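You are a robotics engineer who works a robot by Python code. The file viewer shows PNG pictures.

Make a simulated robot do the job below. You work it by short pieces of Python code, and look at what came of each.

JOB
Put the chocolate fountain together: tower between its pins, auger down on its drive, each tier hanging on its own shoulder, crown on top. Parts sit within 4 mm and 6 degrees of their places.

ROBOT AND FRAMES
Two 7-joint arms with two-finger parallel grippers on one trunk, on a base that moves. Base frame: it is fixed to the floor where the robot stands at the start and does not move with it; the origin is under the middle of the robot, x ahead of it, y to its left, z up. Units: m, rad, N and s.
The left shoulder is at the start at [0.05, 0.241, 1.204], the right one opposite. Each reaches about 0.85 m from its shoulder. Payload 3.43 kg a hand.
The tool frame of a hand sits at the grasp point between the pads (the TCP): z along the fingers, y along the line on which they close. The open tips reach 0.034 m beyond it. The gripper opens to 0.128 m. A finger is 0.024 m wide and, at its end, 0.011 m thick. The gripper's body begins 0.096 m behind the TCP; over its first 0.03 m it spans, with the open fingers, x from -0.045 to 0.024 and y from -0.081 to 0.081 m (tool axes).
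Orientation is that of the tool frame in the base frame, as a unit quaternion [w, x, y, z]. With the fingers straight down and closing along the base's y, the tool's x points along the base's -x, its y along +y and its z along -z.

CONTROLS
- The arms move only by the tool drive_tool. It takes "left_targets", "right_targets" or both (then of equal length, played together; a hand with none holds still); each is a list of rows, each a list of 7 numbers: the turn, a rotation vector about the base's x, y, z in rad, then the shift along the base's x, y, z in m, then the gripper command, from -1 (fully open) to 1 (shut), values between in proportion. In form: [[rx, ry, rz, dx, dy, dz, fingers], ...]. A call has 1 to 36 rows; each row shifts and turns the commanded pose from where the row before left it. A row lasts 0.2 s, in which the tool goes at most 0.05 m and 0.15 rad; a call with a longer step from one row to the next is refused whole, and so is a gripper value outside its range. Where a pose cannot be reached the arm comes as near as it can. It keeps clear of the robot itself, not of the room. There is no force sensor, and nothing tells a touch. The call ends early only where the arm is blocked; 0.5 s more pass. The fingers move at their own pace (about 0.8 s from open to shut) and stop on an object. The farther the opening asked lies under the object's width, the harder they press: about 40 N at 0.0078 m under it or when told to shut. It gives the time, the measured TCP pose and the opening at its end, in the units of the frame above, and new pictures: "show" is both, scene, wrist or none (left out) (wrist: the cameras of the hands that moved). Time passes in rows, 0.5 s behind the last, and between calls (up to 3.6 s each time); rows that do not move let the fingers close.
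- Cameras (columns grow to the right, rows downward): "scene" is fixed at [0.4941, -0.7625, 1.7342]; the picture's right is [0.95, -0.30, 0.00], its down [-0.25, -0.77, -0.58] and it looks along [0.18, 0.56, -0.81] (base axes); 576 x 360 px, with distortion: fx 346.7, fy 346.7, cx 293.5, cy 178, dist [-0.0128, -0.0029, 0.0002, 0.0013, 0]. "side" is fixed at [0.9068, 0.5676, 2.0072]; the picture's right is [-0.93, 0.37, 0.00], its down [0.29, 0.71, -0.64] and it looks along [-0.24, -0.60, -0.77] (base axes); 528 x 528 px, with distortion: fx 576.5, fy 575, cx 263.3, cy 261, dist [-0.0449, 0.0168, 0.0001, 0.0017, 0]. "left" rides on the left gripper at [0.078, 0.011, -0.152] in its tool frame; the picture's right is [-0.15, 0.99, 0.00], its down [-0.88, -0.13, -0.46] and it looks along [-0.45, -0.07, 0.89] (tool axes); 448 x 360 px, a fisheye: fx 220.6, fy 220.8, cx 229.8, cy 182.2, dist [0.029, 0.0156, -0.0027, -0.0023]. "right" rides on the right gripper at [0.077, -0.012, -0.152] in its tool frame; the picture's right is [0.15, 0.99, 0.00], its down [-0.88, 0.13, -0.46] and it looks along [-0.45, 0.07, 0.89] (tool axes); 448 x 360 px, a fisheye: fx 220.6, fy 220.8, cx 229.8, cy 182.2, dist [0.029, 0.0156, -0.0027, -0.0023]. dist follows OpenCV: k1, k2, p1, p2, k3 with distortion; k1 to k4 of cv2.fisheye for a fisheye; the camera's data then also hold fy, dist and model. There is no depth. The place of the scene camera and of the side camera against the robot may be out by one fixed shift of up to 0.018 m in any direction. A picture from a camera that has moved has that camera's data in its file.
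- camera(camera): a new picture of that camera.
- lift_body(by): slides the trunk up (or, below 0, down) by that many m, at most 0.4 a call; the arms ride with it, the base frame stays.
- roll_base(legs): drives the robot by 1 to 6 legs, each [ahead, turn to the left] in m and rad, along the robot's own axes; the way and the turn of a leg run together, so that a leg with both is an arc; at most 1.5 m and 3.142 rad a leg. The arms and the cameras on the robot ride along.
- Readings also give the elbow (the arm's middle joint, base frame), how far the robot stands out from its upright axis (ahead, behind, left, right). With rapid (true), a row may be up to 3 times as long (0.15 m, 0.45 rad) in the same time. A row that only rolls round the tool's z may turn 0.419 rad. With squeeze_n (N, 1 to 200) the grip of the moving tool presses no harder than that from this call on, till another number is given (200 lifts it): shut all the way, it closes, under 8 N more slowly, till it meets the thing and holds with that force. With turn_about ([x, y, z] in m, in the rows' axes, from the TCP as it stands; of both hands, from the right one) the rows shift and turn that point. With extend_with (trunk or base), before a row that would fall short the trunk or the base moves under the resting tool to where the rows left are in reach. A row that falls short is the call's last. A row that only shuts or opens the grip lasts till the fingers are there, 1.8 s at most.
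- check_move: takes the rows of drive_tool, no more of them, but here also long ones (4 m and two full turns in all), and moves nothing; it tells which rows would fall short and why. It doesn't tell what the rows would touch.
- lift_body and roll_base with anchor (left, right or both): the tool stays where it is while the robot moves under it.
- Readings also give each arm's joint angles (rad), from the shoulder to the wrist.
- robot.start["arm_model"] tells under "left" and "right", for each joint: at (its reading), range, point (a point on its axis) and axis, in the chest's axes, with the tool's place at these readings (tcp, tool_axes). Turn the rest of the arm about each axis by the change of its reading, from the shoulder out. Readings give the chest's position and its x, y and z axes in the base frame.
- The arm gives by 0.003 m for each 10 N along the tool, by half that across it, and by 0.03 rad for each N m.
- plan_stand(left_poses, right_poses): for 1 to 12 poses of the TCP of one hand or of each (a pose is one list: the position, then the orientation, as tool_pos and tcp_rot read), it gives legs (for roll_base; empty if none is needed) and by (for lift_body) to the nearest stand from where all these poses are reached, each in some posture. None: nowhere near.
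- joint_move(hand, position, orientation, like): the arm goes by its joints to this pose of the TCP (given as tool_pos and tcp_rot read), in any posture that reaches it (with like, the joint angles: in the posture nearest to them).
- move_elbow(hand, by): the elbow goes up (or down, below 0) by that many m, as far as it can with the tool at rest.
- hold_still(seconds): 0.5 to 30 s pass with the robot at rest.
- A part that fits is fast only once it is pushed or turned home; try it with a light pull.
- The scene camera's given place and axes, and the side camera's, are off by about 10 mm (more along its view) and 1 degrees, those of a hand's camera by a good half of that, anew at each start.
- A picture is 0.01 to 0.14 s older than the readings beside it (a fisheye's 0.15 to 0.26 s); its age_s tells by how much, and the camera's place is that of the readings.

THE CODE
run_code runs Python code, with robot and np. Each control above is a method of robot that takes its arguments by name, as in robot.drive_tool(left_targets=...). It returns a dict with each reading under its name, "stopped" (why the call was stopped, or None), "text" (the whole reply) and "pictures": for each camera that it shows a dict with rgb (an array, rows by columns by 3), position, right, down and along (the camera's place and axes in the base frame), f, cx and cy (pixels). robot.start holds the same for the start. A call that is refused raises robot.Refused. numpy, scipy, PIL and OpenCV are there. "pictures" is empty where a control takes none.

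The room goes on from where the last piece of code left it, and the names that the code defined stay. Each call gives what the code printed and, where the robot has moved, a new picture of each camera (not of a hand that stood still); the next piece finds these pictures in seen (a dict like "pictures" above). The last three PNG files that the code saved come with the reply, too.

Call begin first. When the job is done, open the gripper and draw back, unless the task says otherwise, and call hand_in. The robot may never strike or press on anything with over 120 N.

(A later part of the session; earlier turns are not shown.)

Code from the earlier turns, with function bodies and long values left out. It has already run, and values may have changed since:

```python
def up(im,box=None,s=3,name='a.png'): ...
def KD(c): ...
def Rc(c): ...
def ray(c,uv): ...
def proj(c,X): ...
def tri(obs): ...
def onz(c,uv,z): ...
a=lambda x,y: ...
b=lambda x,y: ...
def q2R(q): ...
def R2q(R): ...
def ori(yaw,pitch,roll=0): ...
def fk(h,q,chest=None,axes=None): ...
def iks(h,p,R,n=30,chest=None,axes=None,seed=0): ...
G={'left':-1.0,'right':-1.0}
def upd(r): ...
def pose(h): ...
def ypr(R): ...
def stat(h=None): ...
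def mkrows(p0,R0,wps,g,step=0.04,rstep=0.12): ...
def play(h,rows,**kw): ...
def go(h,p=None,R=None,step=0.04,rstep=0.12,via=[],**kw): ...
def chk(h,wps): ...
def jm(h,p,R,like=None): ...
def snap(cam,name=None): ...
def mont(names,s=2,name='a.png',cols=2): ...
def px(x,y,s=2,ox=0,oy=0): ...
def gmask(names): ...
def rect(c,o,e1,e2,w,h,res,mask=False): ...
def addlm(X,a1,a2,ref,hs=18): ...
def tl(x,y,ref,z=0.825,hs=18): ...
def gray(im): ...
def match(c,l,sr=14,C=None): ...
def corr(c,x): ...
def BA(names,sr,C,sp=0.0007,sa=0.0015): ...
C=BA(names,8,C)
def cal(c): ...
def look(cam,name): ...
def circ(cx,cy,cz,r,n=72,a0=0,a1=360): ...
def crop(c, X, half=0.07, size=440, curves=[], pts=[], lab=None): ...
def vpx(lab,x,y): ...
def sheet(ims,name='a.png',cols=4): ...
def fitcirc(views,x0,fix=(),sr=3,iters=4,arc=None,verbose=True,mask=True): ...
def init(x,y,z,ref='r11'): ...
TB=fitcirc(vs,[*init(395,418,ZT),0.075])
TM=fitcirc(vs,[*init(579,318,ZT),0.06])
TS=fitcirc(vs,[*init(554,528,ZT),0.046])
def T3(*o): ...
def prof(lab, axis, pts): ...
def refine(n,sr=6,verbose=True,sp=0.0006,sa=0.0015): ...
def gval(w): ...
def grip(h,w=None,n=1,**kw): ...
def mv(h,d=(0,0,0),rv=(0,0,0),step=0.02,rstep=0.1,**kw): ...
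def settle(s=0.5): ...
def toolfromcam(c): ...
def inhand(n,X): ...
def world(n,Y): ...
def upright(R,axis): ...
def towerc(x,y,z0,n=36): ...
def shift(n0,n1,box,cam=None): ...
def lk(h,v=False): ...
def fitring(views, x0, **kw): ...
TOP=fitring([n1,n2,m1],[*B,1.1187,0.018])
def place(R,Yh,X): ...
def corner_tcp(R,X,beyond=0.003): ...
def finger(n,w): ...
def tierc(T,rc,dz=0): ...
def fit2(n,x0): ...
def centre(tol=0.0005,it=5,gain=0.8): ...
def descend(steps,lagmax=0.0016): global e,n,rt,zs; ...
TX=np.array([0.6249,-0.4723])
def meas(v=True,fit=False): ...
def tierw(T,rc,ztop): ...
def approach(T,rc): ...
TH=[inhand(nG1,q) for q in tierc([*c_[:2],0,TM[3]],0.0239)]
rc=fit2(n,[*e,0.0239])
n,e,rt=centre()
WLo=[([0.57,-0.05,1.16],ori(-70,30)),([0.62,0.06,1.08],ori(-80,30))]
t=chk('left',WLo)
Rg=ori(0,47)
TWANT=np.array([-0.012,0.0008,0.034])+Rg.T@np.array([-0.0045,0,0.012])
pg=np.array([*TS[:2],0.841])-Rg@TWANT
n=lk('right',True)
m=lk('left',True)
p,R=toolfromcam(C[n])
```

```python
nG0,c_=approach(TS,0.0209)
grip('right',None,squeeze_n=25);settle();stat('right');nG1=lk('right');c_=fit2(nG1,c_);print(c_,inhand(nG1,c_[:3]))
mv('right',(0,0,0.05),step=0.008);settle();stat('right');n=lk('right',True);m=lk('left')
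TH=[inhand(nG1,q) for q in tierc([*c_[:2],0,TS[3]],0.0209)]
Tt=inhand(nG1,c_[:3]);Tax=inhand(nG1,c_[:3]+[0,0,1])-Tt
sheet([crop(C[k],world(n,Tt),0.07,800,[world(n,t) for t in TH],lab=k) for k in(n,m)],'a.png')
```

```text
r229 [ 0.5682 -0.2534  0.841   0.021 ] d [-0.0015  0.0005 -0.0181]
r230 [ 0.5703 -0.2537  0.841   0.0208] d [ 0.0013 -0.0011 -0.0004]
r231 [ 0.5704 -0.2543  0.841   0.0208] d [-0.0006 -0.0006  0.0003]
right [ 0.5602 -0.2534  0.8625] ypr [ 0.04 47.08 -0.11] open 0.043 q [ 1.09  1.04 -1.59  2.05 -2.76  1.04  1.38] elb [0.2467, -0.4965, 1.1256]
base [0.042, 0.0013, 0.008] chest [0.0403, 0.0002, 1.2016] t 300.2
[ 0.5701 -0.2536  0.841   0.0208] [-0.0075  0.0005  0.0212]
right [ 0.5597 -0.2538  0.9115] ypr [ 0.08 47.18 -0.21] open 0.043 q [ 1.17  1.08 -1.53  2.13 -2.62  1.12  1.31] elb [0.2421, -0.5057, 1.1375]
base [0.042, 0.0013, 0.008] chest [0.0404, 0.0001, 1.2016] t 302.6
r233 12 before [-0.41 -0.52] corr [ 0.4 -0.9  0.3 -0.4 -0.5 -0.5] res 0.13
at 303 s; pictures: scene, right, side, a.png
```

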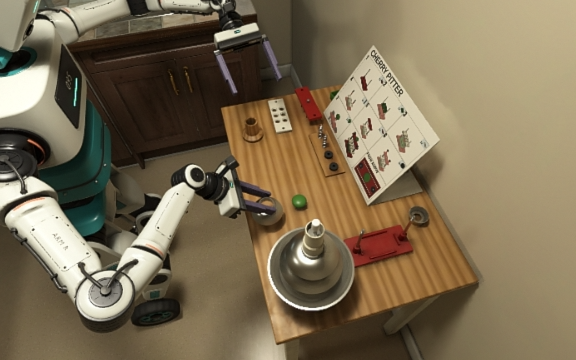

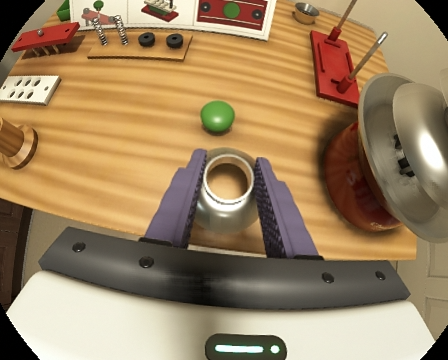

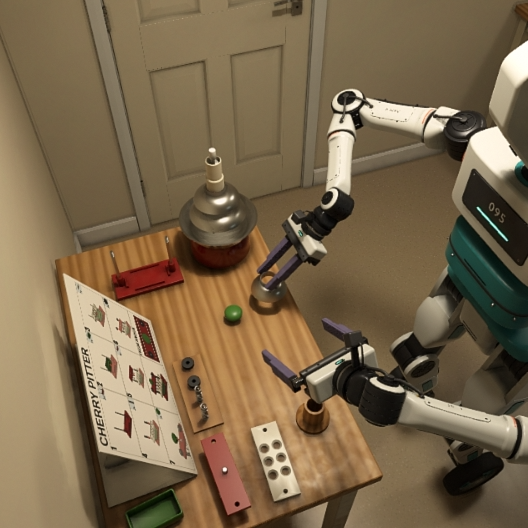

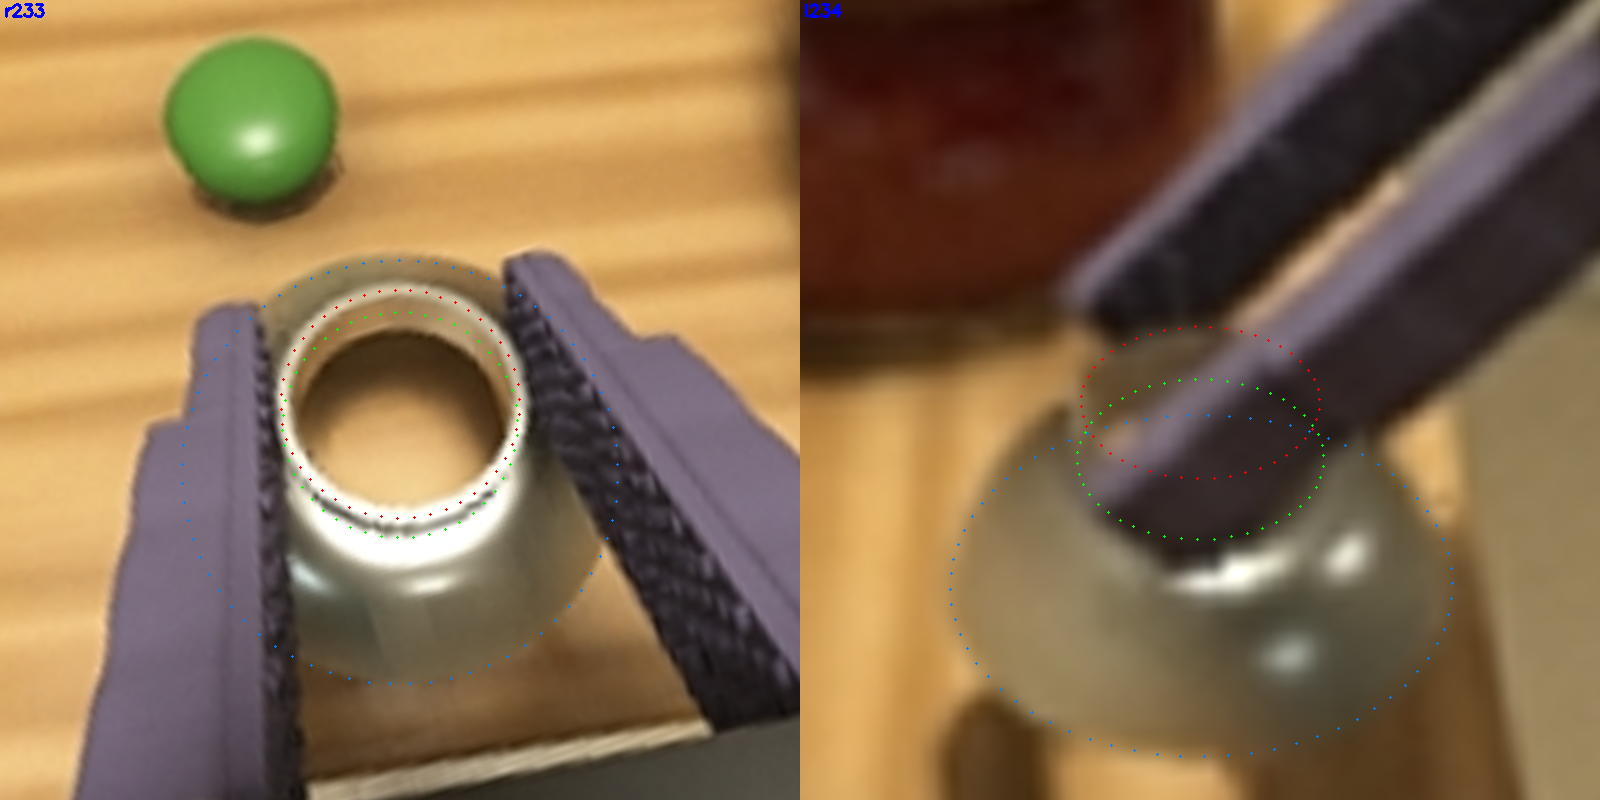

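```python
Rp=upright(ori(0,47),Tax);print(Tt,ypr(Rp))
W=[(place(Rg,Tt,[0.57,-0.254,1.05]),Rg),(place(Rg,Tt,[0.58,-0.27,1.215]),Rg),(place(Rp,Tt,[*TX,1.215]),Rp)]
t=chk('right',W+[(place(Rp,Tt,[*TX,1.08]),Rp)]);print(t)
if t.startswith('every'):
    go('right',*W[2],via=W[:2],step=0.03);settle();stat('right')
    WL=[([0.58,-0.05,1.14],ori(-72,30)),([0.595,-0.245,1.10],ori(-80,20))]
    t2=chk('left',WL);print(t2)
    if t2.startswith('every'): go('left',*WL[-1],via=WL[:-1]);settle();stat('left')
    n,e,rt=meas();mv('right',np.r_[.6*(TX-e[:2]),0]);mv('right',(0,0,1.16-e[2]),step=0.008);settle()
    n,e,rt=centre(0.001);mv('right',(0,0,1.143-e[2]),step=0.004);settle();n,e,rt=meas();m=lk('left')
    rc=fit2(n,[*e,0.0209]);print(rc,inhand(n,rc[:3]),Tt)
    sheet([crop(C[n],[*TX,1.13],0.04,800,[circ(*rt),circ(*rc)],lab=n),crop(C[m],[*TX,1.11],0.07,800,[circ(*rt)]+[world(n,t) for t in TH]+towerc(*TX,0.8927)[1:2],lab=m)],'a.png')
```

```text
[-0.0075  0.0005  0.0212] [-0.   47.03 -0.07]
every row is in reach
right [ 0.6146 -0.4711  1.2351] ypr [ 0.26 46.82 -0.02] open 0.043 q [ 1.78  1.21 -1.15  1.48 -1.75  1.45  0.24] elb [0.2115, -0.5245, 1.2347]
base [0.042, 0.0013, 0.008] chest [0.0398, -0.0003, 1.2002] t 307.3
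every row is in reach
left [ 0.5919 -0.2448  1.0997] ypr [-79.63  20.21   0.31] open 0.1283 q [ 1.41  0.03 -1.4   1.14 -1.2   0.53 -0.63] elb [0.397, 0.2298, 1.1593]
base [0.042, 0.0013, 0.008] chest [0.0413, 0.0003, 1.2052] t 310.0
r235 collar [ 0.6231 -0.472   1.2143] diff mm [-1.8  0.3] tilt [-0.23  0.08] open 0.043
r236 collar [ 0.6253 -0.4728  1.1613] diff mm [ 0.4 -0.5] tilt [-0.24  0.08] open 0.043
r237 collar [ 0.6262 -0.4733  1.1424] diff mm [ 1.3 -1. ] tilt [-0.25  0.08] open 0.043
[ 0.6265 -0.4735  1.1424  0.0207] [-0.0074  0.0007  0.0214] [-0.0075  0.0005  0.0212]
at 315 s; pictures: scene, right, left, side, a.png
```

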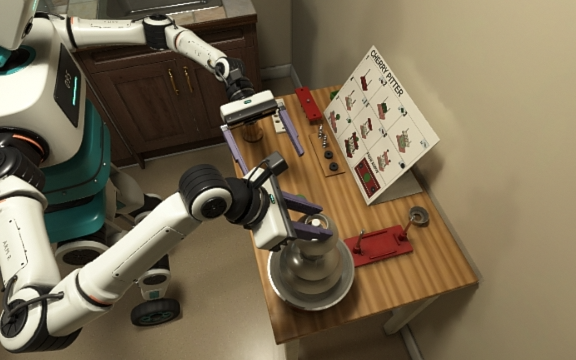

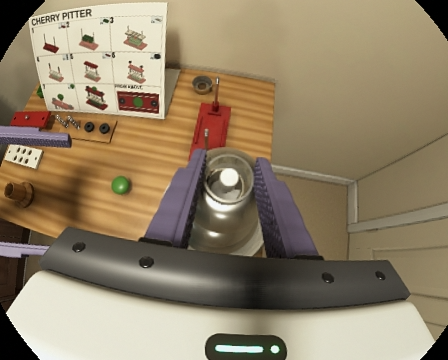

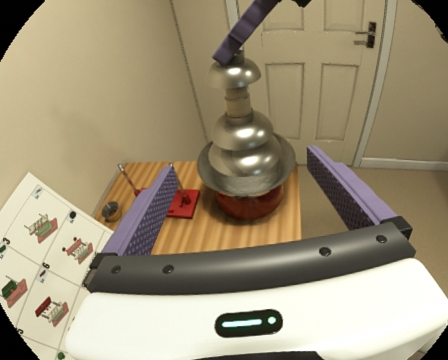

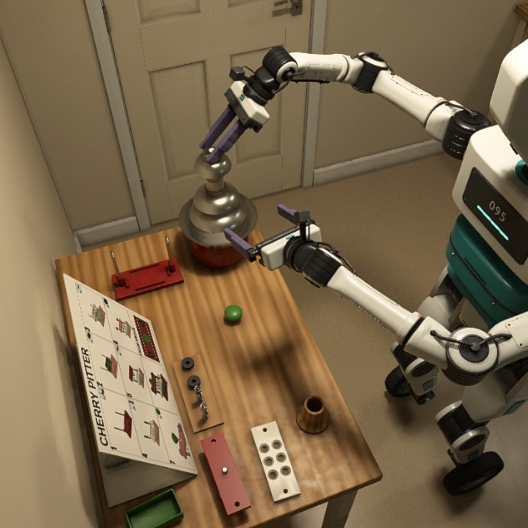

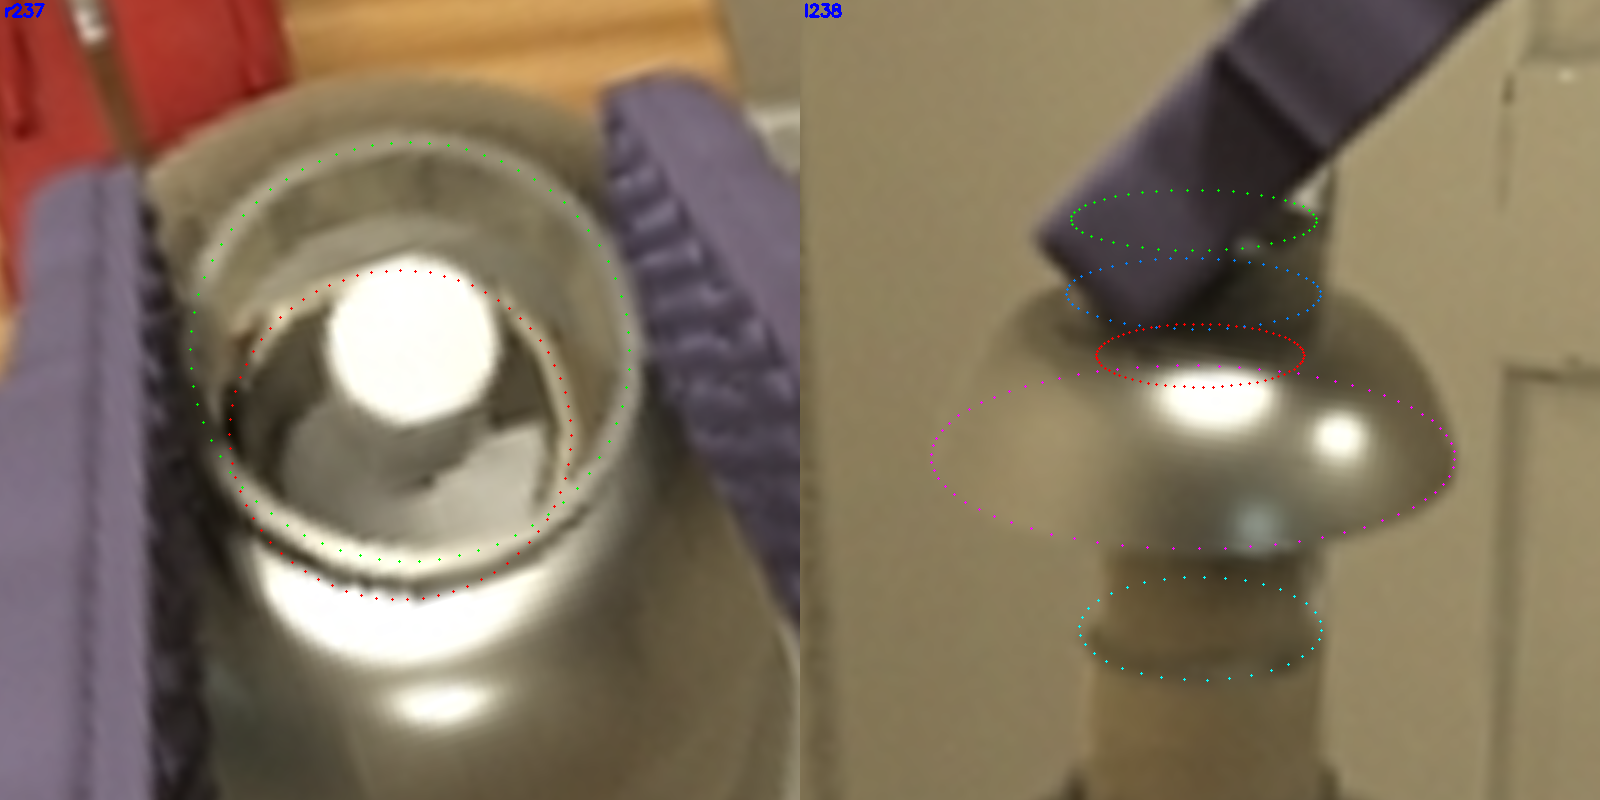

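```python
Tt=inhand(n,rc[:3]);RB=(212,198,246,212)
n,e,rt=centre(0.0005,6,0.7);zs=e[2]
descend([0.003,0.003,0.003,0.004,0.008,0.008,0.008,0.008,0.006,0.003,0.002,0.002,0.002,0.002,0.002])
m=lk('left')
sheet([crop(C[n],e,0.05,800,[circ(*e,0.0209),circ(*rt)],lab=n),crop(C[m],[*TX,1.07],0.10,800,[world(n,t) for t in TH]+towerc(*TX,0.8927)[:1],lab=m)],'a.png')
```

```text
r239 collar [ 0.6265 -0.4735  1.1424] diff mm [ 1.6 -1.2] tilt [-0.24  0.07] open 0.043
r240 collar [ 0.6248 -0.4718  1.1424] diff mm [-0.1  0.5] tilt [-0.22  0.1 ] open 0.043
r241 collar [ 0.6249 -0.4724  1.1419] diff mm [-0.  -0.1] tilt [-0.23  0.1 ] open 0.043
r242 collar [ 0.6251 -0.4722  1.1393] diff mm [0.2 0.1] tilt [-0.21  0.11] open 0.043
   cmd z 1.1389 [0.05 0.02 1.  ]
r243 collar [ 0.6244 -0.4726  1.1364] diff mm [-0.5 -0.3] tilt [-0.22  0.12] open 0.043
   cmd z 1.1359 [0.05 0.02 1.  ]
r244 collar [ 0.6239 -0.4722  1.1331] diff mm [-1.   0.1] tilt [-0.23  0.09] open 0.043
   cmd z 1.1329 [0.04 0.02 1.  ]
r245 collar [ 0.6249 -0.4719  1.1292] diff mm [-0.   0.4] tilt [-0.23  0.08] open 0.043
   cmd z 1.1289 [0.06 0.02 1.  ]
r246 collar [ 0.6246 -0.472   1.121 ] diff mm [-0.3  0.3] tilt [-0.23  0.09] open 0.043
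   cmd z 1.1209 [0.06 0.02 1.  ]
r247 collar [ 0.6251 -0.4731  1.1131] diff mm [ 0.2 -0.8] tilt [-0.21  0.06] open 0.043
   cmd z 1.1129 [0.04 0.03 0.99]
r248 collar [ 0.6254 -0.4721  1.1049] diff mm [0.5 0.2] tilt [-0.16  0.13] open 0.043
   cmd z 1.1049 [0.06 0.03 0.99]
r249 collar [ 0.6243 -0.4729  1.0964] diff mm [-0.6 -0.6] tilt [-0.22  0.1 ] open 0.043
   cmd z 1.0969 [0.06 0.05 0.99]
r250 collar [ 0.6251 -0.4714  1.0905] diff mm [0.2 0.9] tilt [-0.19  0.12] open 0.043
   cmd z 1.0909 [ 0.04 -0.01  1.  ]
r251 collar [ 0.6254 -0.4726  1.0874] diff mm [ 0.5 -0.3] tilt [-0.21  0.08] open 0.043
   cmd z 1.0879 [0.06 0.02 1.  ]
r252 collar [ 0.6252 -0.4716  1.0868] diff mm [0.3 0.7] tilt [-0.2   0.13] open 0.043
   cmd z 1.0859 [0.03 0.02 1.  ]
r253 collar [ 0.6245 -0.4717  1.085 ] diff mm [-0.4  0.6] tilt [-0.38  0.14] open 0.043
   cmd z 1.0839 [0.18 0.07 0.98]
r254 collar [ 0.6249 -0.4717  1.0857] diff mm [0.  0.6] tilt [-0.43  0.07] open 0.043
   cmd z 1.0819 [-0.01  0.01  0.99]
lag/shift
at 333 s; pictures: scene, right, side, a.png
```

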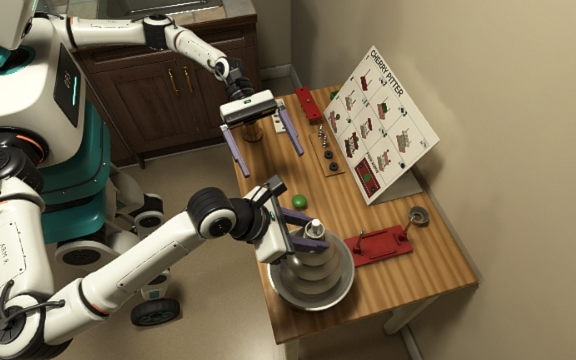

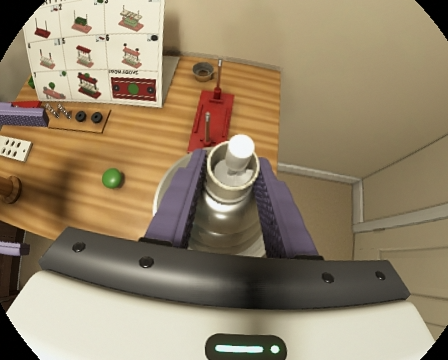

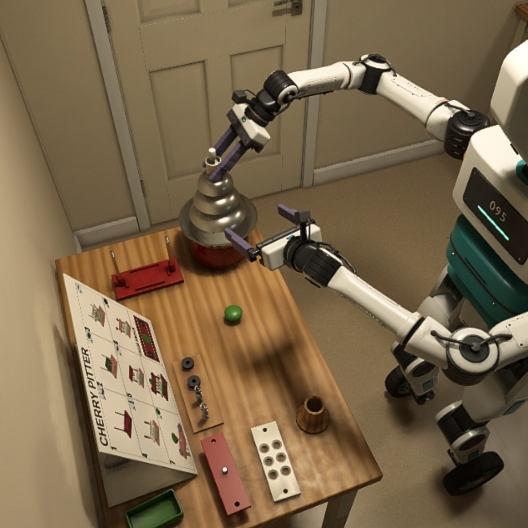

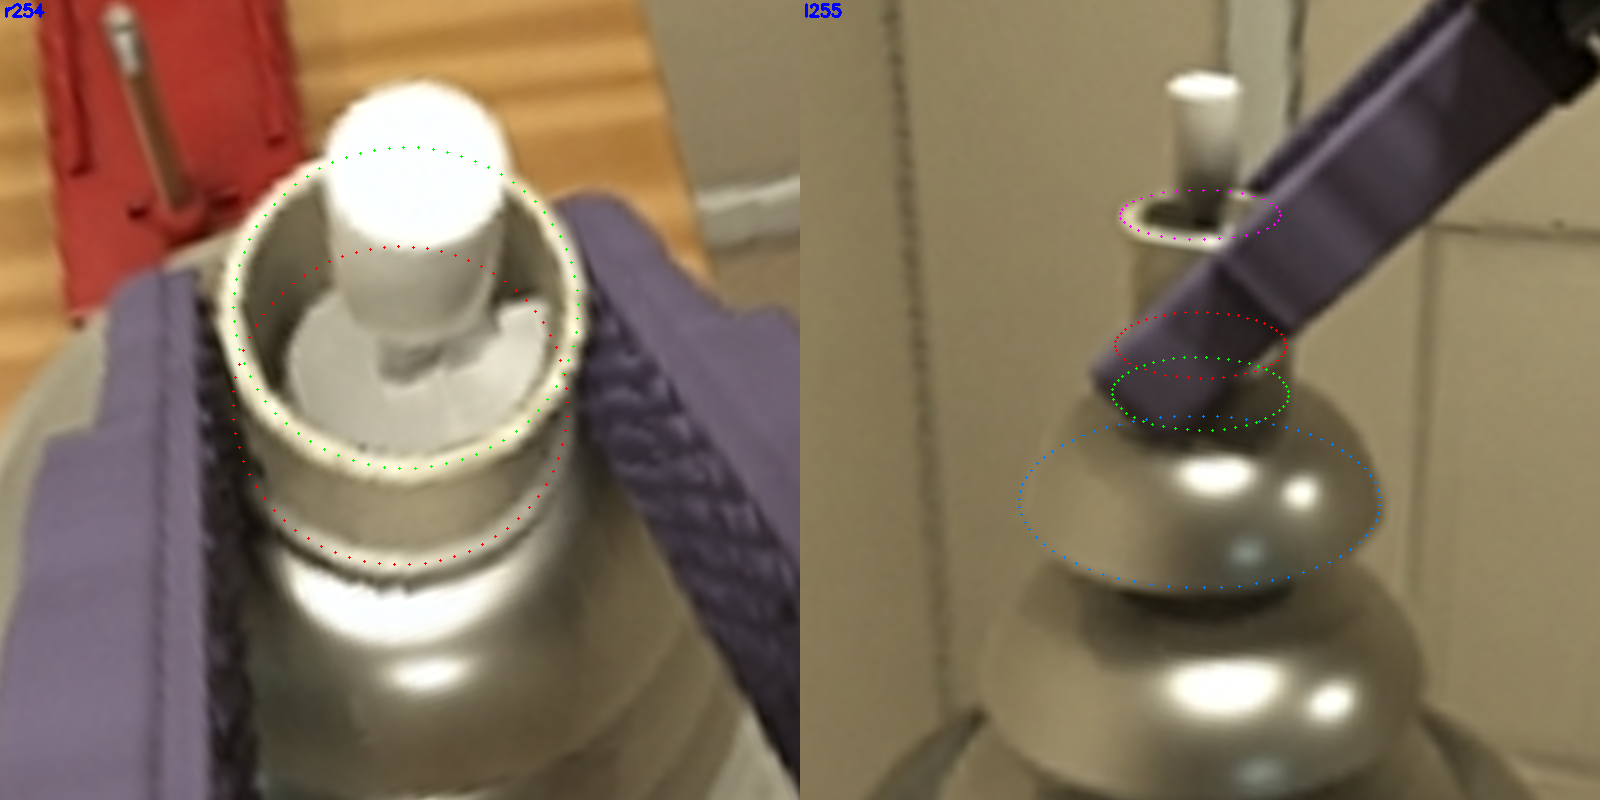

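```python
mv('right',(0,0,0.0025));grip('right',0.056);grip('right',0.075);settle()
mv('right',(-0.06,0,0.06),step=0.015);mv('right',(-0.04,0,0.02));grip('right',0.1283);settle();stat('right');n=lk('right',True);m=lk('left')
sheet([crop(C[k],[*TX,1.04],0.14,800,tierw(TB,0.0269,0.985)[2:]+tierw(TM,0.0239,1.036)[2:]+tierw(TS,0.0209,1.0855)+[circ(*TOP)],lab=k) for k in(n,m)],'a.png')
CR=np.array([0.997,-0.3856,0.829])
sheet([crop(C[k],CR-[0,0,0.012],0.045,440,lab='c'+k) for k in ['r195','r200','r198','r21','r18','r19','l8','r227']],'b.png')
sheet([crop(C[k],[0.93,-0.40,0.88],0.17,600,lab='o'+k) for k in ['r200','r15','r12','l11','S','Sd']],'c.png',3)
```

```text
right [ 0.517  -0.4728  1.1858] ypr [ 0.3  46.93 -0.13] open 0.128 q [ 1.59  1.59 -1.08  1.91 -1.64  1.35  0.33] elb [0.1035, -0.5528, 1.2179]
base [0.042, 0.0013, 0.008] chest [0.0403, -0.0003, 1.2062] t 340.1
r256 25 before [-0.29  0.06] corr [-0.1 -0.7 -0.3 -0.1  0.2 -0.3] res 0.04
at 340 s; pictures: scene, right, side, a.png, b.png, c.png
```

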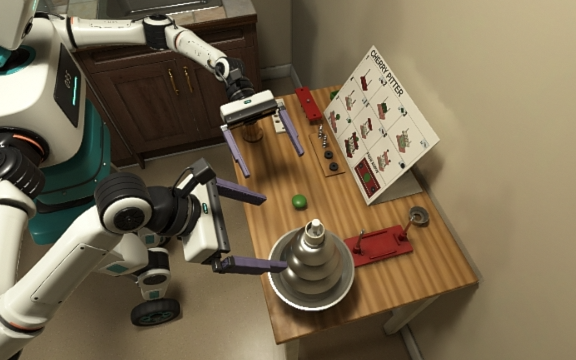

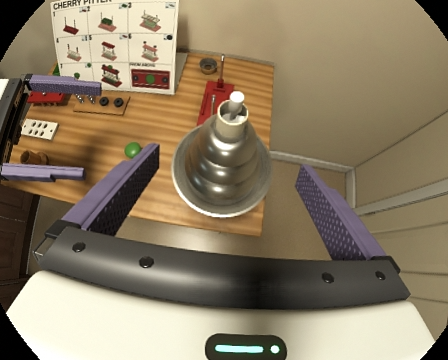

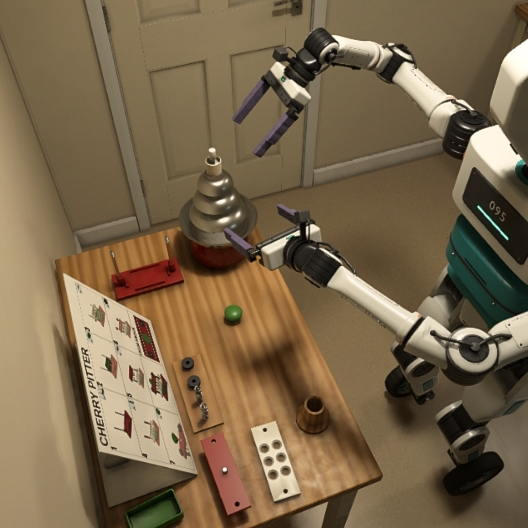

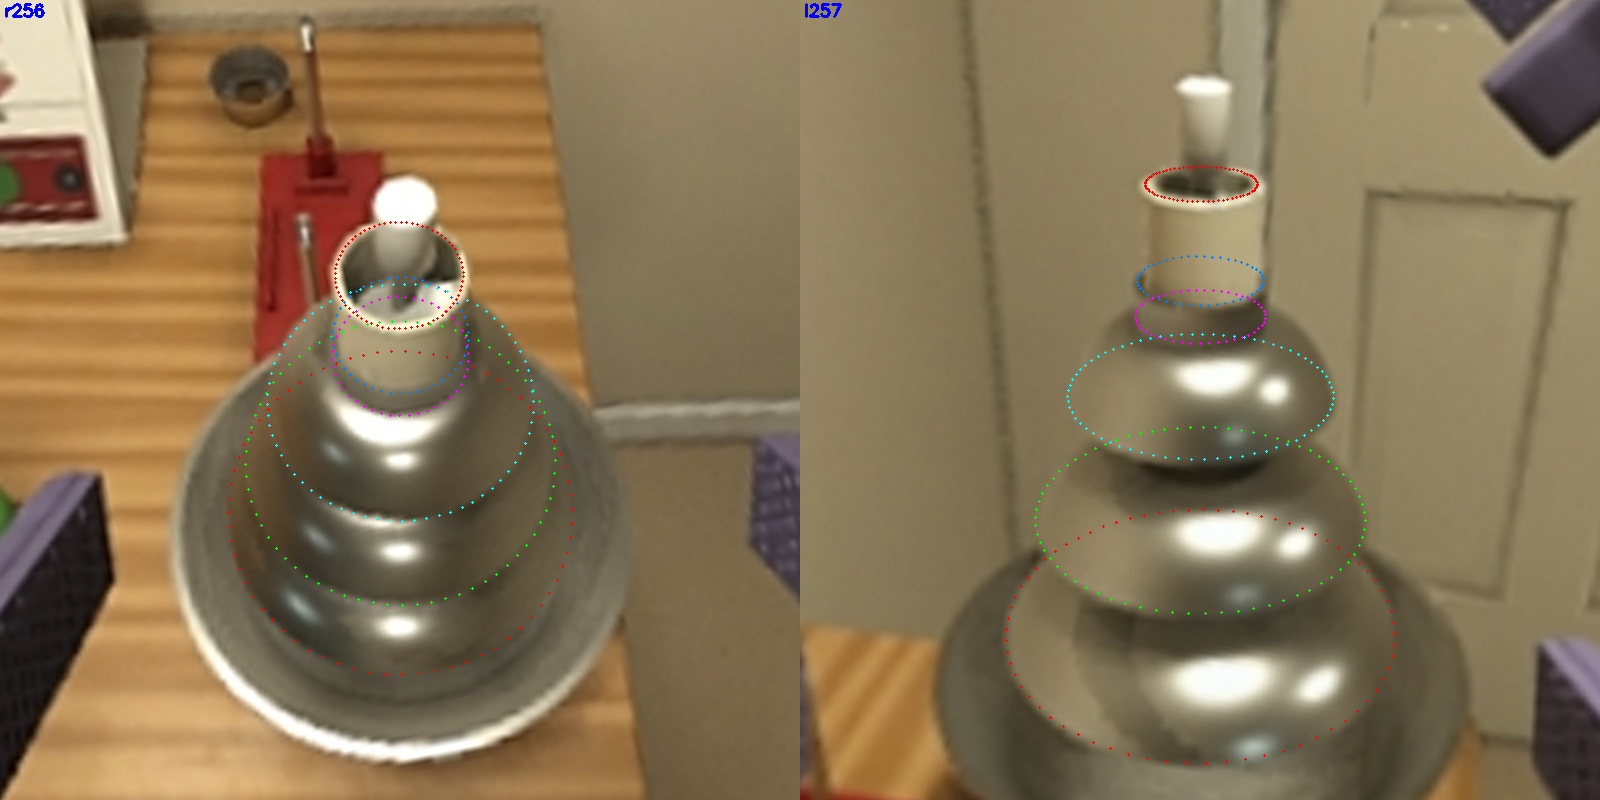

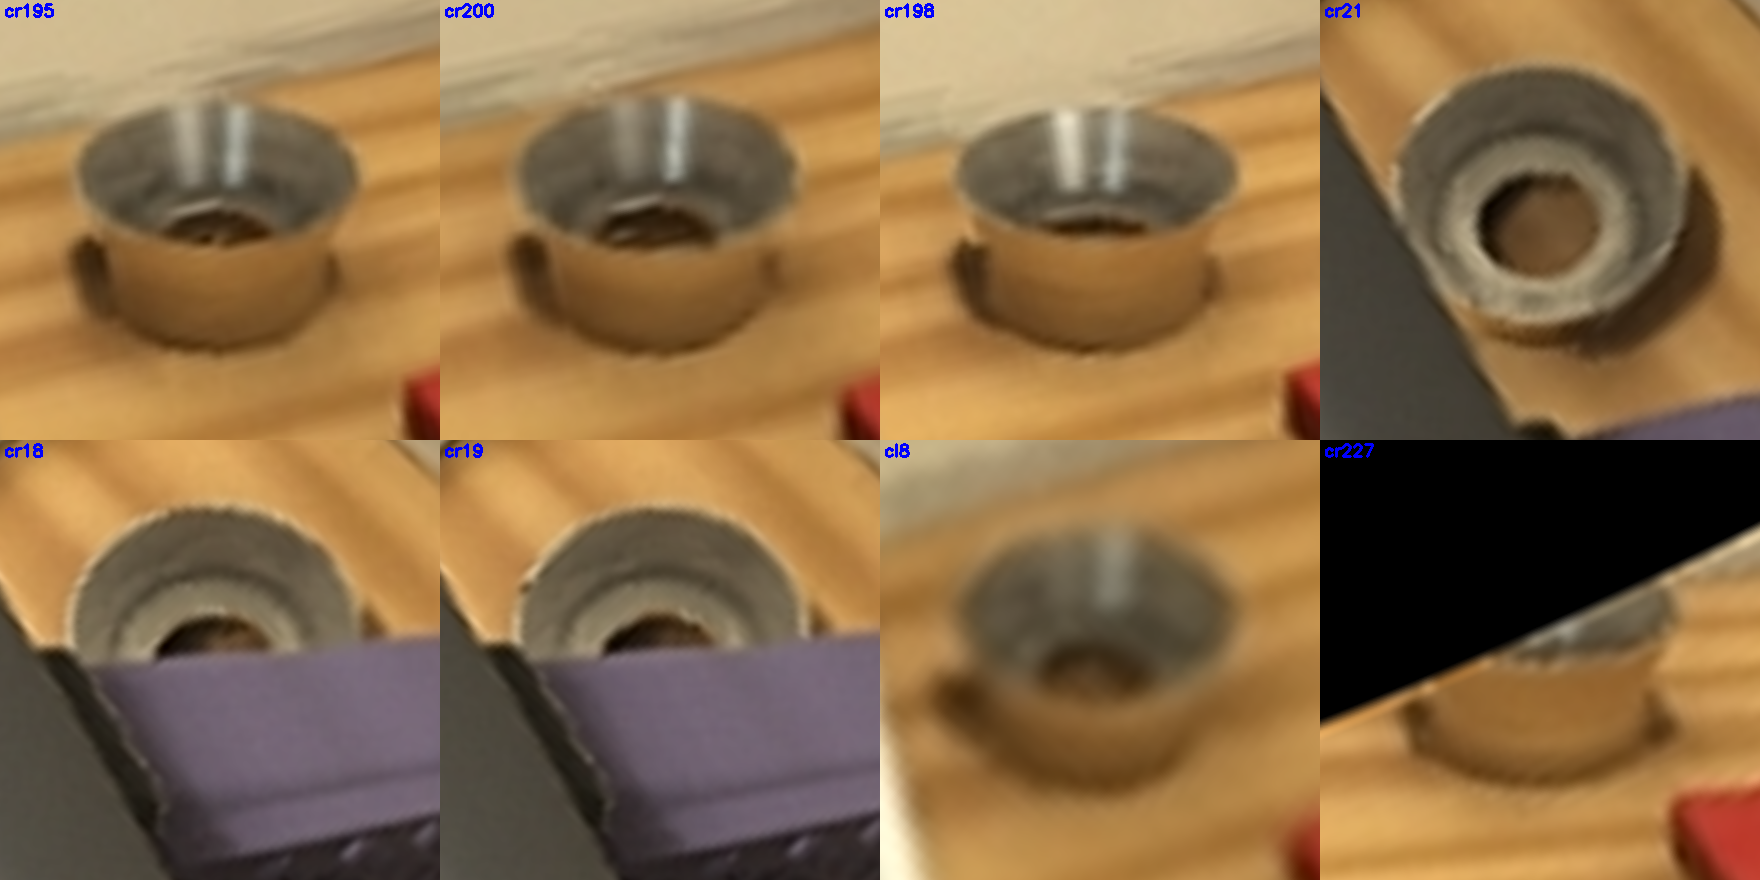

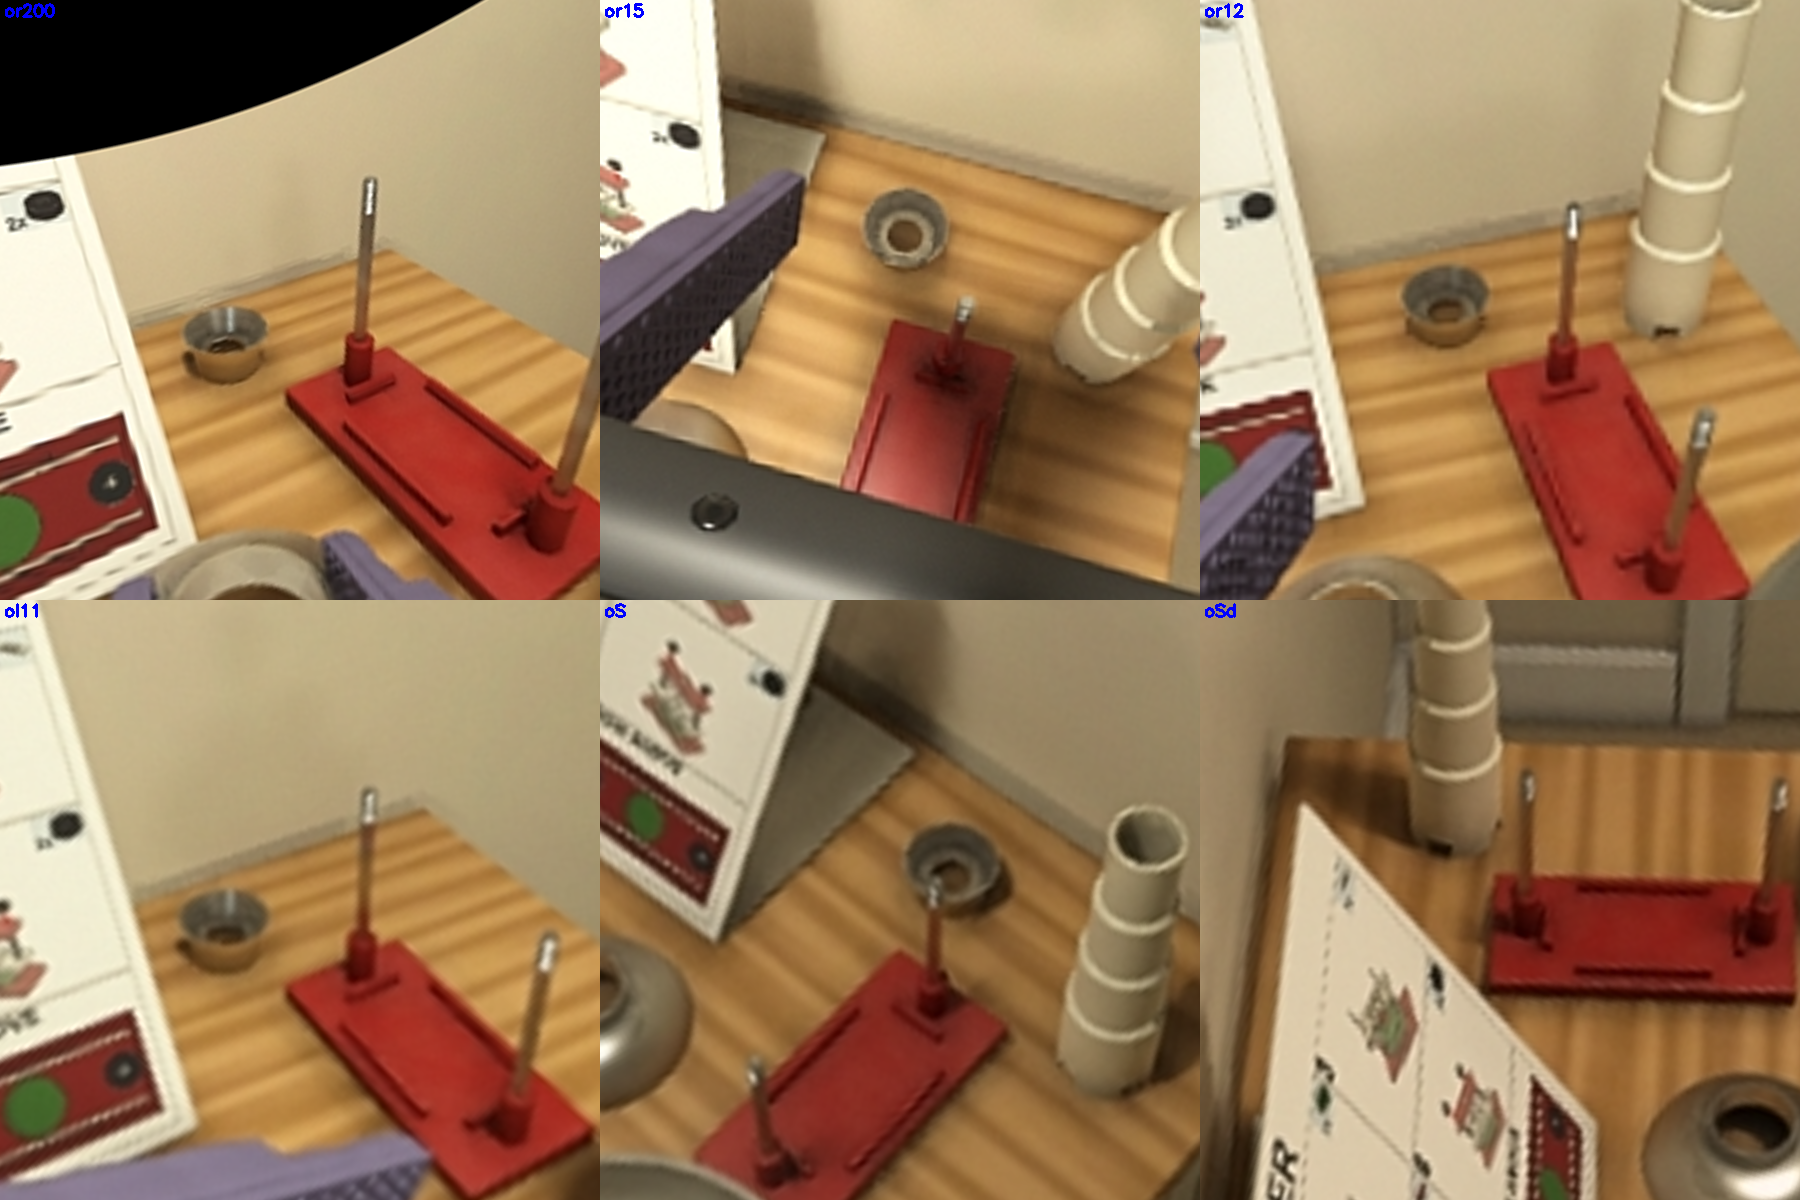

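```python
post1=T3(('or200',370,180),('or15',365,302),('or12',374,206),('ol11',369,190),('oS',335,280),('oSd',328,172))
post2=T3(('or12',507,414),('ol11',548,335),('oS',155,459),('oSd',580,180))
pBR=T3(('or15',135,373),('or12',163,503),('ol11',195,528),('oS',118,340))
plate=T3(('or15',226,134),('oS',314,153))
tcor=T3(('or200',386,249),('ol11',425,208),('oSd',86,138))
pTR=tri([(C['r8'],px(1462,52,2,896)),(C['r7'],px(721,62)),(C['l2'],px(473,2,1.5)),(C['r12'],px(1190,25,2,896)),(C['r15'],px(247,87))]);print(pTR)
pTR=pTR[0]
CT=fitcirc(['r195','r200','r198','r21','r15','r12','r256','r227'],[0.997,-0.3856,0.829,0.029],sr=1.5)
print(prof('cr195',CT,[(76,175),(359,175),(108,260),(326,260),(112,305),(322,305)]))
# wall: foot of the skirting board in the first right picture and in the scene picture
print(onz(C['r2'],px(730,355),0.1),onz(C['r2'],px(640,335),0.1),onz(C['r4'],px(637,230),0.1),onz(C['S'],(465,325),0.1))
```

```text
[ 0.9158 -0.4346  0.9484] 0.4
[ 0.7763 -0.4316  0.9482] 0.6
[ 0.8759 -0.3001  0.8029] 0.6
[ 1.0601 -0.307   0.8113] 0.4
[ 1.072  -0.6046  0.7976] 1.0
(array([ 1.0248, -0.3033,  1.0632]), [array([0.4, 0.6]), array([0.2, 0.1]), array([-0.2, -0.5]), array([-0.2, -0. ]), array([-0.5,  0.5])])
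[ 0.9973 -0.3853  0.8292  0.028 ] n 446 med 0.2
[[-0.0285  0.8291]
 [ 0.0284  0.8291]
 [-0.0227  0.8082]
 [ 0.0224  0.8081]
 [-0.0222  0.7968]
 [ 0.0219  0.7968]]
[ 1.0572 -1.3995  0.1   ] [ 1.0711 -1.0559  0.1   ] [ 1.05   -1.3935  0.1   ] [ 1.3262 -0.6537  0.1   ]
at 340 s; pictures: none, as the robot has not moved
```

```python
CR=CT[:3].copy()
def boxd(P_,lo,hi): return np.linalg.norm(np.maximum(np.maximum(lo-P_,P_-hi),0),axis=1).min()
u,v=np.meshgrid(np.linspace(0,1,40),np.linspace(0,0.15,16))
OB={'poster':pBR+u.reshape(-1,1)*(pTR-pBR)+v.reshape(-1,1)*np.array([0,1.,0]),
 'post1':np.array([[*post1[:2],z] for z in np.linspace(0.8,post1[2],30)]),'post2':np.array([[*post2[:2],z] for z in np.linspace(0.8,post2[2],30)]),
 'wall':np.array([[1.08,y,z] for y in np.linspace(-0.6,-0.2,41) for z in np.linspace(0.8,1.25,46)])}
def hand_boxes(w): return [([-0.012,w/2,-0.096],[0.012,w/2+0.022,0.034]),([-0.012,-w/2-0.022,-0.096],[0.012,-w/2,0.034]),([-0.045,-0.081,-0.126],[0.024,0.081,-0.096]),([-0.045,-0.075,-0.17],[0.035,0.075,-0.126]),([0.03,-0.045,-0.20],[0.10,0.025,-0.14]),([-0.05,-0.05,-0.28],[0.05,0.05,-0.17])]
def clear(p,R,w=0.08):
    return {k:round(min(boxd((P_-p)@R,np.array(lo),np.array(hi)) for lo,hi in hand_boxes(w))-(0.004 if 'post' in k and k!='poster' else 0),3) for k,P_ in OB.items()}
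res=[]
for yaw in range(-90,91,10):
    for pit in range(50,91,5):
        R=ori(yaw,pit);p=CR-0.02*R[:,2];cl=clear(p,R);w=p-0.236*R[:,2]
        res.append((min(cl.values()),yaw,pit,cl,np.round(w,3)))
res.sort(key=lambda t:-t[0])
for r_ in res[:25]: print(r_)
```

```text
(np.float64(0.012), 30, 75, {'poster': np.float64(0.018), 'post1': np.float64(0.012), 'post2': np.float64(0.126), 'wall': np.float64(0.022)}, array([ 0.94 , -0.418,  1.077]))
(np.float64(0.011), 40, 75, {'poster': np.float64(0.016), 'post1': np.float64(0.011), 'post2': np.float64(0.117), 'wall': np.float64(0.024)}, array([ 0.947, -0.428,  1.077]))
(np.float64(0.01), 20, 75, {'poster': np.float64(0.01), 'post1': np.float64(0.01), 'post2': np.float64(0.132), 'wall': np.float64(0.022)}, array([ 0.935, -0.408,  1.077]))
(np.float64(0.01), 30, 80, {'poster': np.float64(0.012), 'post1': np.float64(0.024), 'post2': np.float64(0.142), 'wall': np.float64(0.01)}, array([ 0.959, -0.408,  1.081]))
(np.float64(0.007), 20, 80, {'poster': np.float64(0.007), 'post1': np.float64(0.022), 'post2': np.float64(0.149), 'wall': np.float64(0.01)}, array([ 0.956, -0.4  ,  1.081]))
(np.float64(0.007), 40, 80, {'poster': np.float64(0.007), 'post1': np.float64(0.023), 'post2': np.float64(0.129), 'wall': np.float64(0.013)}, array([ 0.963, -0.414,  1.081]))
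(np.float64(0.007), 50, 75, {'poster': np.float64(0.012), 'post1': np.float64(0.007), 'post2': np.float64(0.109), 'wall': np.float64(0.025)}, array([ 0.955, -0.436,  1.077]))
(np.float64(0.006), 10, 75, {'poster': np.float64(0.006), 'post1': np.float64(0.006), 'post2': np.float64(0.134), 'wall': np.float64(0.024)}, array([ 0.932, -0.397,  1.077]))
(np.float64(0.005), 10, 80, {'poster': np.float64(0.005), 'post1': np.float64(0.018), 'post2': np.float64(0.151), 'wall': np.float64(0.01)}, array([ 0.954, -0.393,  1.081]))
(np.float64(0.003), 50, 80, {'poster': np.float64(0.003), 'post1': np.float64(0.019), 'post2': np.float64(0.12), 'wall': np.float64(0.019)}, array([ 0.969, -0.419,  1.081]))
(np.float64(0.003), 70, 80, {'poster': np.float64(0.005), 'post1': np.float64(0.003), 'post2': np.float64(0.118), 'wall': np.float64(0.006)}, array([ 0.982, -0.427,  1.081]))
(np.float64(0.002), -90, 85, {'poster': np.float64(0.011), 'post1': np.float64(0.032), 'post2': np.float64(0.14), 'wall': np.float64(0.002)}, array([ 0.997, -0.363,  1.084]))
(np.float64(0.002), -90, 90, {'poster': np.float64(0.032), 'post1': np.float64(0.021), 'post2': np.float64(0.138), 'wall': np.float64(0.002)}, array([ 0.997, -0.385,  1.085]))
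(np.float64(0.002), 0, 80, {'poster': np.float64(0.002), 'post1': np.float64(0.011), 'post2': np.float64(0.147), 'wall': np.float64(0.013)}, array([ 0.953, -0.385,  1.081]))
(np.float64(0.002), 90, 50, {'poster': np.float64(0.078), 'post1': np.float64(0.003), 'post2': np.float64(0.136), 'wall': np.float64(0.002)}, array([ 0.997, -0.55 ,  1.025]))
(np.float64(0.001), -80, 85, {'poster': np.float64(0.005), 'post1': np.float64(0.018), 'post2': np.float64(0.141), 'wall': np.float64(0.001)}, array([ 0.993, -0.363,  1.084]))
(np.float64(0.001), 40, 85, {'poster': np.float64(0.003), 'post1': np.float64(0.034), 'post2': np.float64(0.141), 'wall': np.float64(0.001)}, array([ 0.98 , -0.4  ,  1.084]))
(np.float64(0.001), 60, 75, {'poster': np.float64(0.015), 'post1': np.float64(0.001), 'post2': np.float64(0.108), 'wall': np.float64(0.016)}, array([ 0.964, -0.443,  1.077]))
(np.float64(0.0), -90, 50, {'poster': np.float64(0.0), 'post1': np.float64(0.033), 'post2': np.float64(0.157), 'wall': np.float64(0.002)}, array([ 0.997, -0.221,  1.025]))
(np.float64(0.0), -90, 55, {'poster': np.float64(0.0), 'post1': np.float64(0.033), 'post2': np.float64(0.158), 'wall': np.float64(0.002)}, array([ 0.997, -0.238,  1.039]))
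(np.float64(0.0), -90, 60, {'poster': np.float64(0.0), 'post1': np.float64(0.033), 'post2': np.float64(0.158), 'wall': np.float64(0.002)}, array([ 0.997, -0.257,  1.051]))
(np.float64(0.0), -90, 65, {'poster': np.float64(0.0), 'post1': np.float64(0.034), 'post2': np.float64(0.154), 'wall': np.float64(0.002)}, array([ 0.997, -0.277,  1.061]))
(np.float64(0.0), -90, 70, {'poster': np.float64(0.0), 'post1': np.float64(0.035), 'post2': np.float64(0.15), 'wall': np.float64(0.002)}, array([ 0.997, -0.298,  1.07 ]))
(np.float64(0.0), -90, 75, {'poster': np.float64(0.0), 'post1': np.float64(0.035), 'post2': np.float64(0.146), 'wall': np.float64(0.002)}, array([ 0.997, -0.319,  1.077]))
(np.float64(0.0), -90, 80, {'poster': np.float64(0.0), 'post1': np.float64(0.036), 'post2': np.float64(0.142), 'wall': np.float64(0.002)}, array([ 0.997, -0.341,  1.081]))
at 340 s; pictures: none, as the robot has not moved
```

```python
WLo=[([0.56,-0.08,1.18],ori(-72,25)),([0.52,0.05,1.20],ori(-85,5))]
t=chk('left',WLo);print(t)
if t.startswith('every'): go('left',*WLo[-1],via=WLo[:-1]);settle();stat('left')
W=[([0.50,-0.42,1.20],ori(0,60)),([0.52,-0.27,1.12],ori(0,75))]
t=chk('right',W);print(t)
def boxedges(lo,hi,n=12):
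    lo=np.array(lo);hi=np.array(hi);out=[]
    for ax in range(3):
        o_=[i for i in range(3) if i!=ax]
        for s1 in(0,1):
            for s2 in(0,1):
                for t in np.linspace(0,1,n):
                    q=np.zeros(3);q[ax]=lo[ax]+t*(hi[ax]-lo[ax]);q[o_[0]]=(lo,hi)[s1][o_[0]];q[o_[1]]=(lo,hi)[s2][o_[1]];out.append(q)
    return np.array(out)
if t.startswith('every'):
    G['right']=gval(0.08);go('right',*W[1],via=W[:1]);settle();stat('right');n1=lk('right');m1=lk('left')
    go('right',[0.52,-0.27,1.12],ori(75,80));settle();stat('right');n2=lk('right');m2=lk('left')
    sheet([crop(C[m_],world(n_,[0,0,-0.11]),0.17,850,[world(n_,boxedges(*b_)) for b_ in hand_boxes(0.08)[2:]],lab=m_) for n_,m_ in[(n1,m1),(n2,m2)]],'a.png')
```

```text
every row is in reach
left [0.5207 0.0474 1.2012] ypr [-85.07   4.93  -0.21] open 0.1283 q [ 1.14  0.88 -0.95  1.79 -0.68  0.8  -1.02] elb [0.2834, 0.4676, 1.1285]
base [0.042, 0.0013, 0.008] chest [0.0403, -0.0003, 1.2062] t 343.4
every row is in reach
right [ 0.52   -0.2693  1.1199] ypr [-0.24 75.07  0.08] open 0.0801 q [ 1.64  0.95 -1.2   1.87 -1.61  1.82  0.9 ] elb [0.2859, -0.4819, 1.2272]
base [0.042, 0.0013, 0.008] chest [0.0403, 0.0007, 1.2079] t 345.8
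right [ 0.5192 -0.269   1.121 ] ypr [74.89 79.91  0.22] open 0.0801 q [ 1.64  0.92 -1.19  1.63 -1.4   1.85 -0.54] elb [0.2914, -0.4752, 1.2256]
base [0.042, 0.0013, 0.008] chest [0.0394, -0.0, 1.2047] t 348.9
at 349 s; pictures: scene, right, left, side, a.png
```

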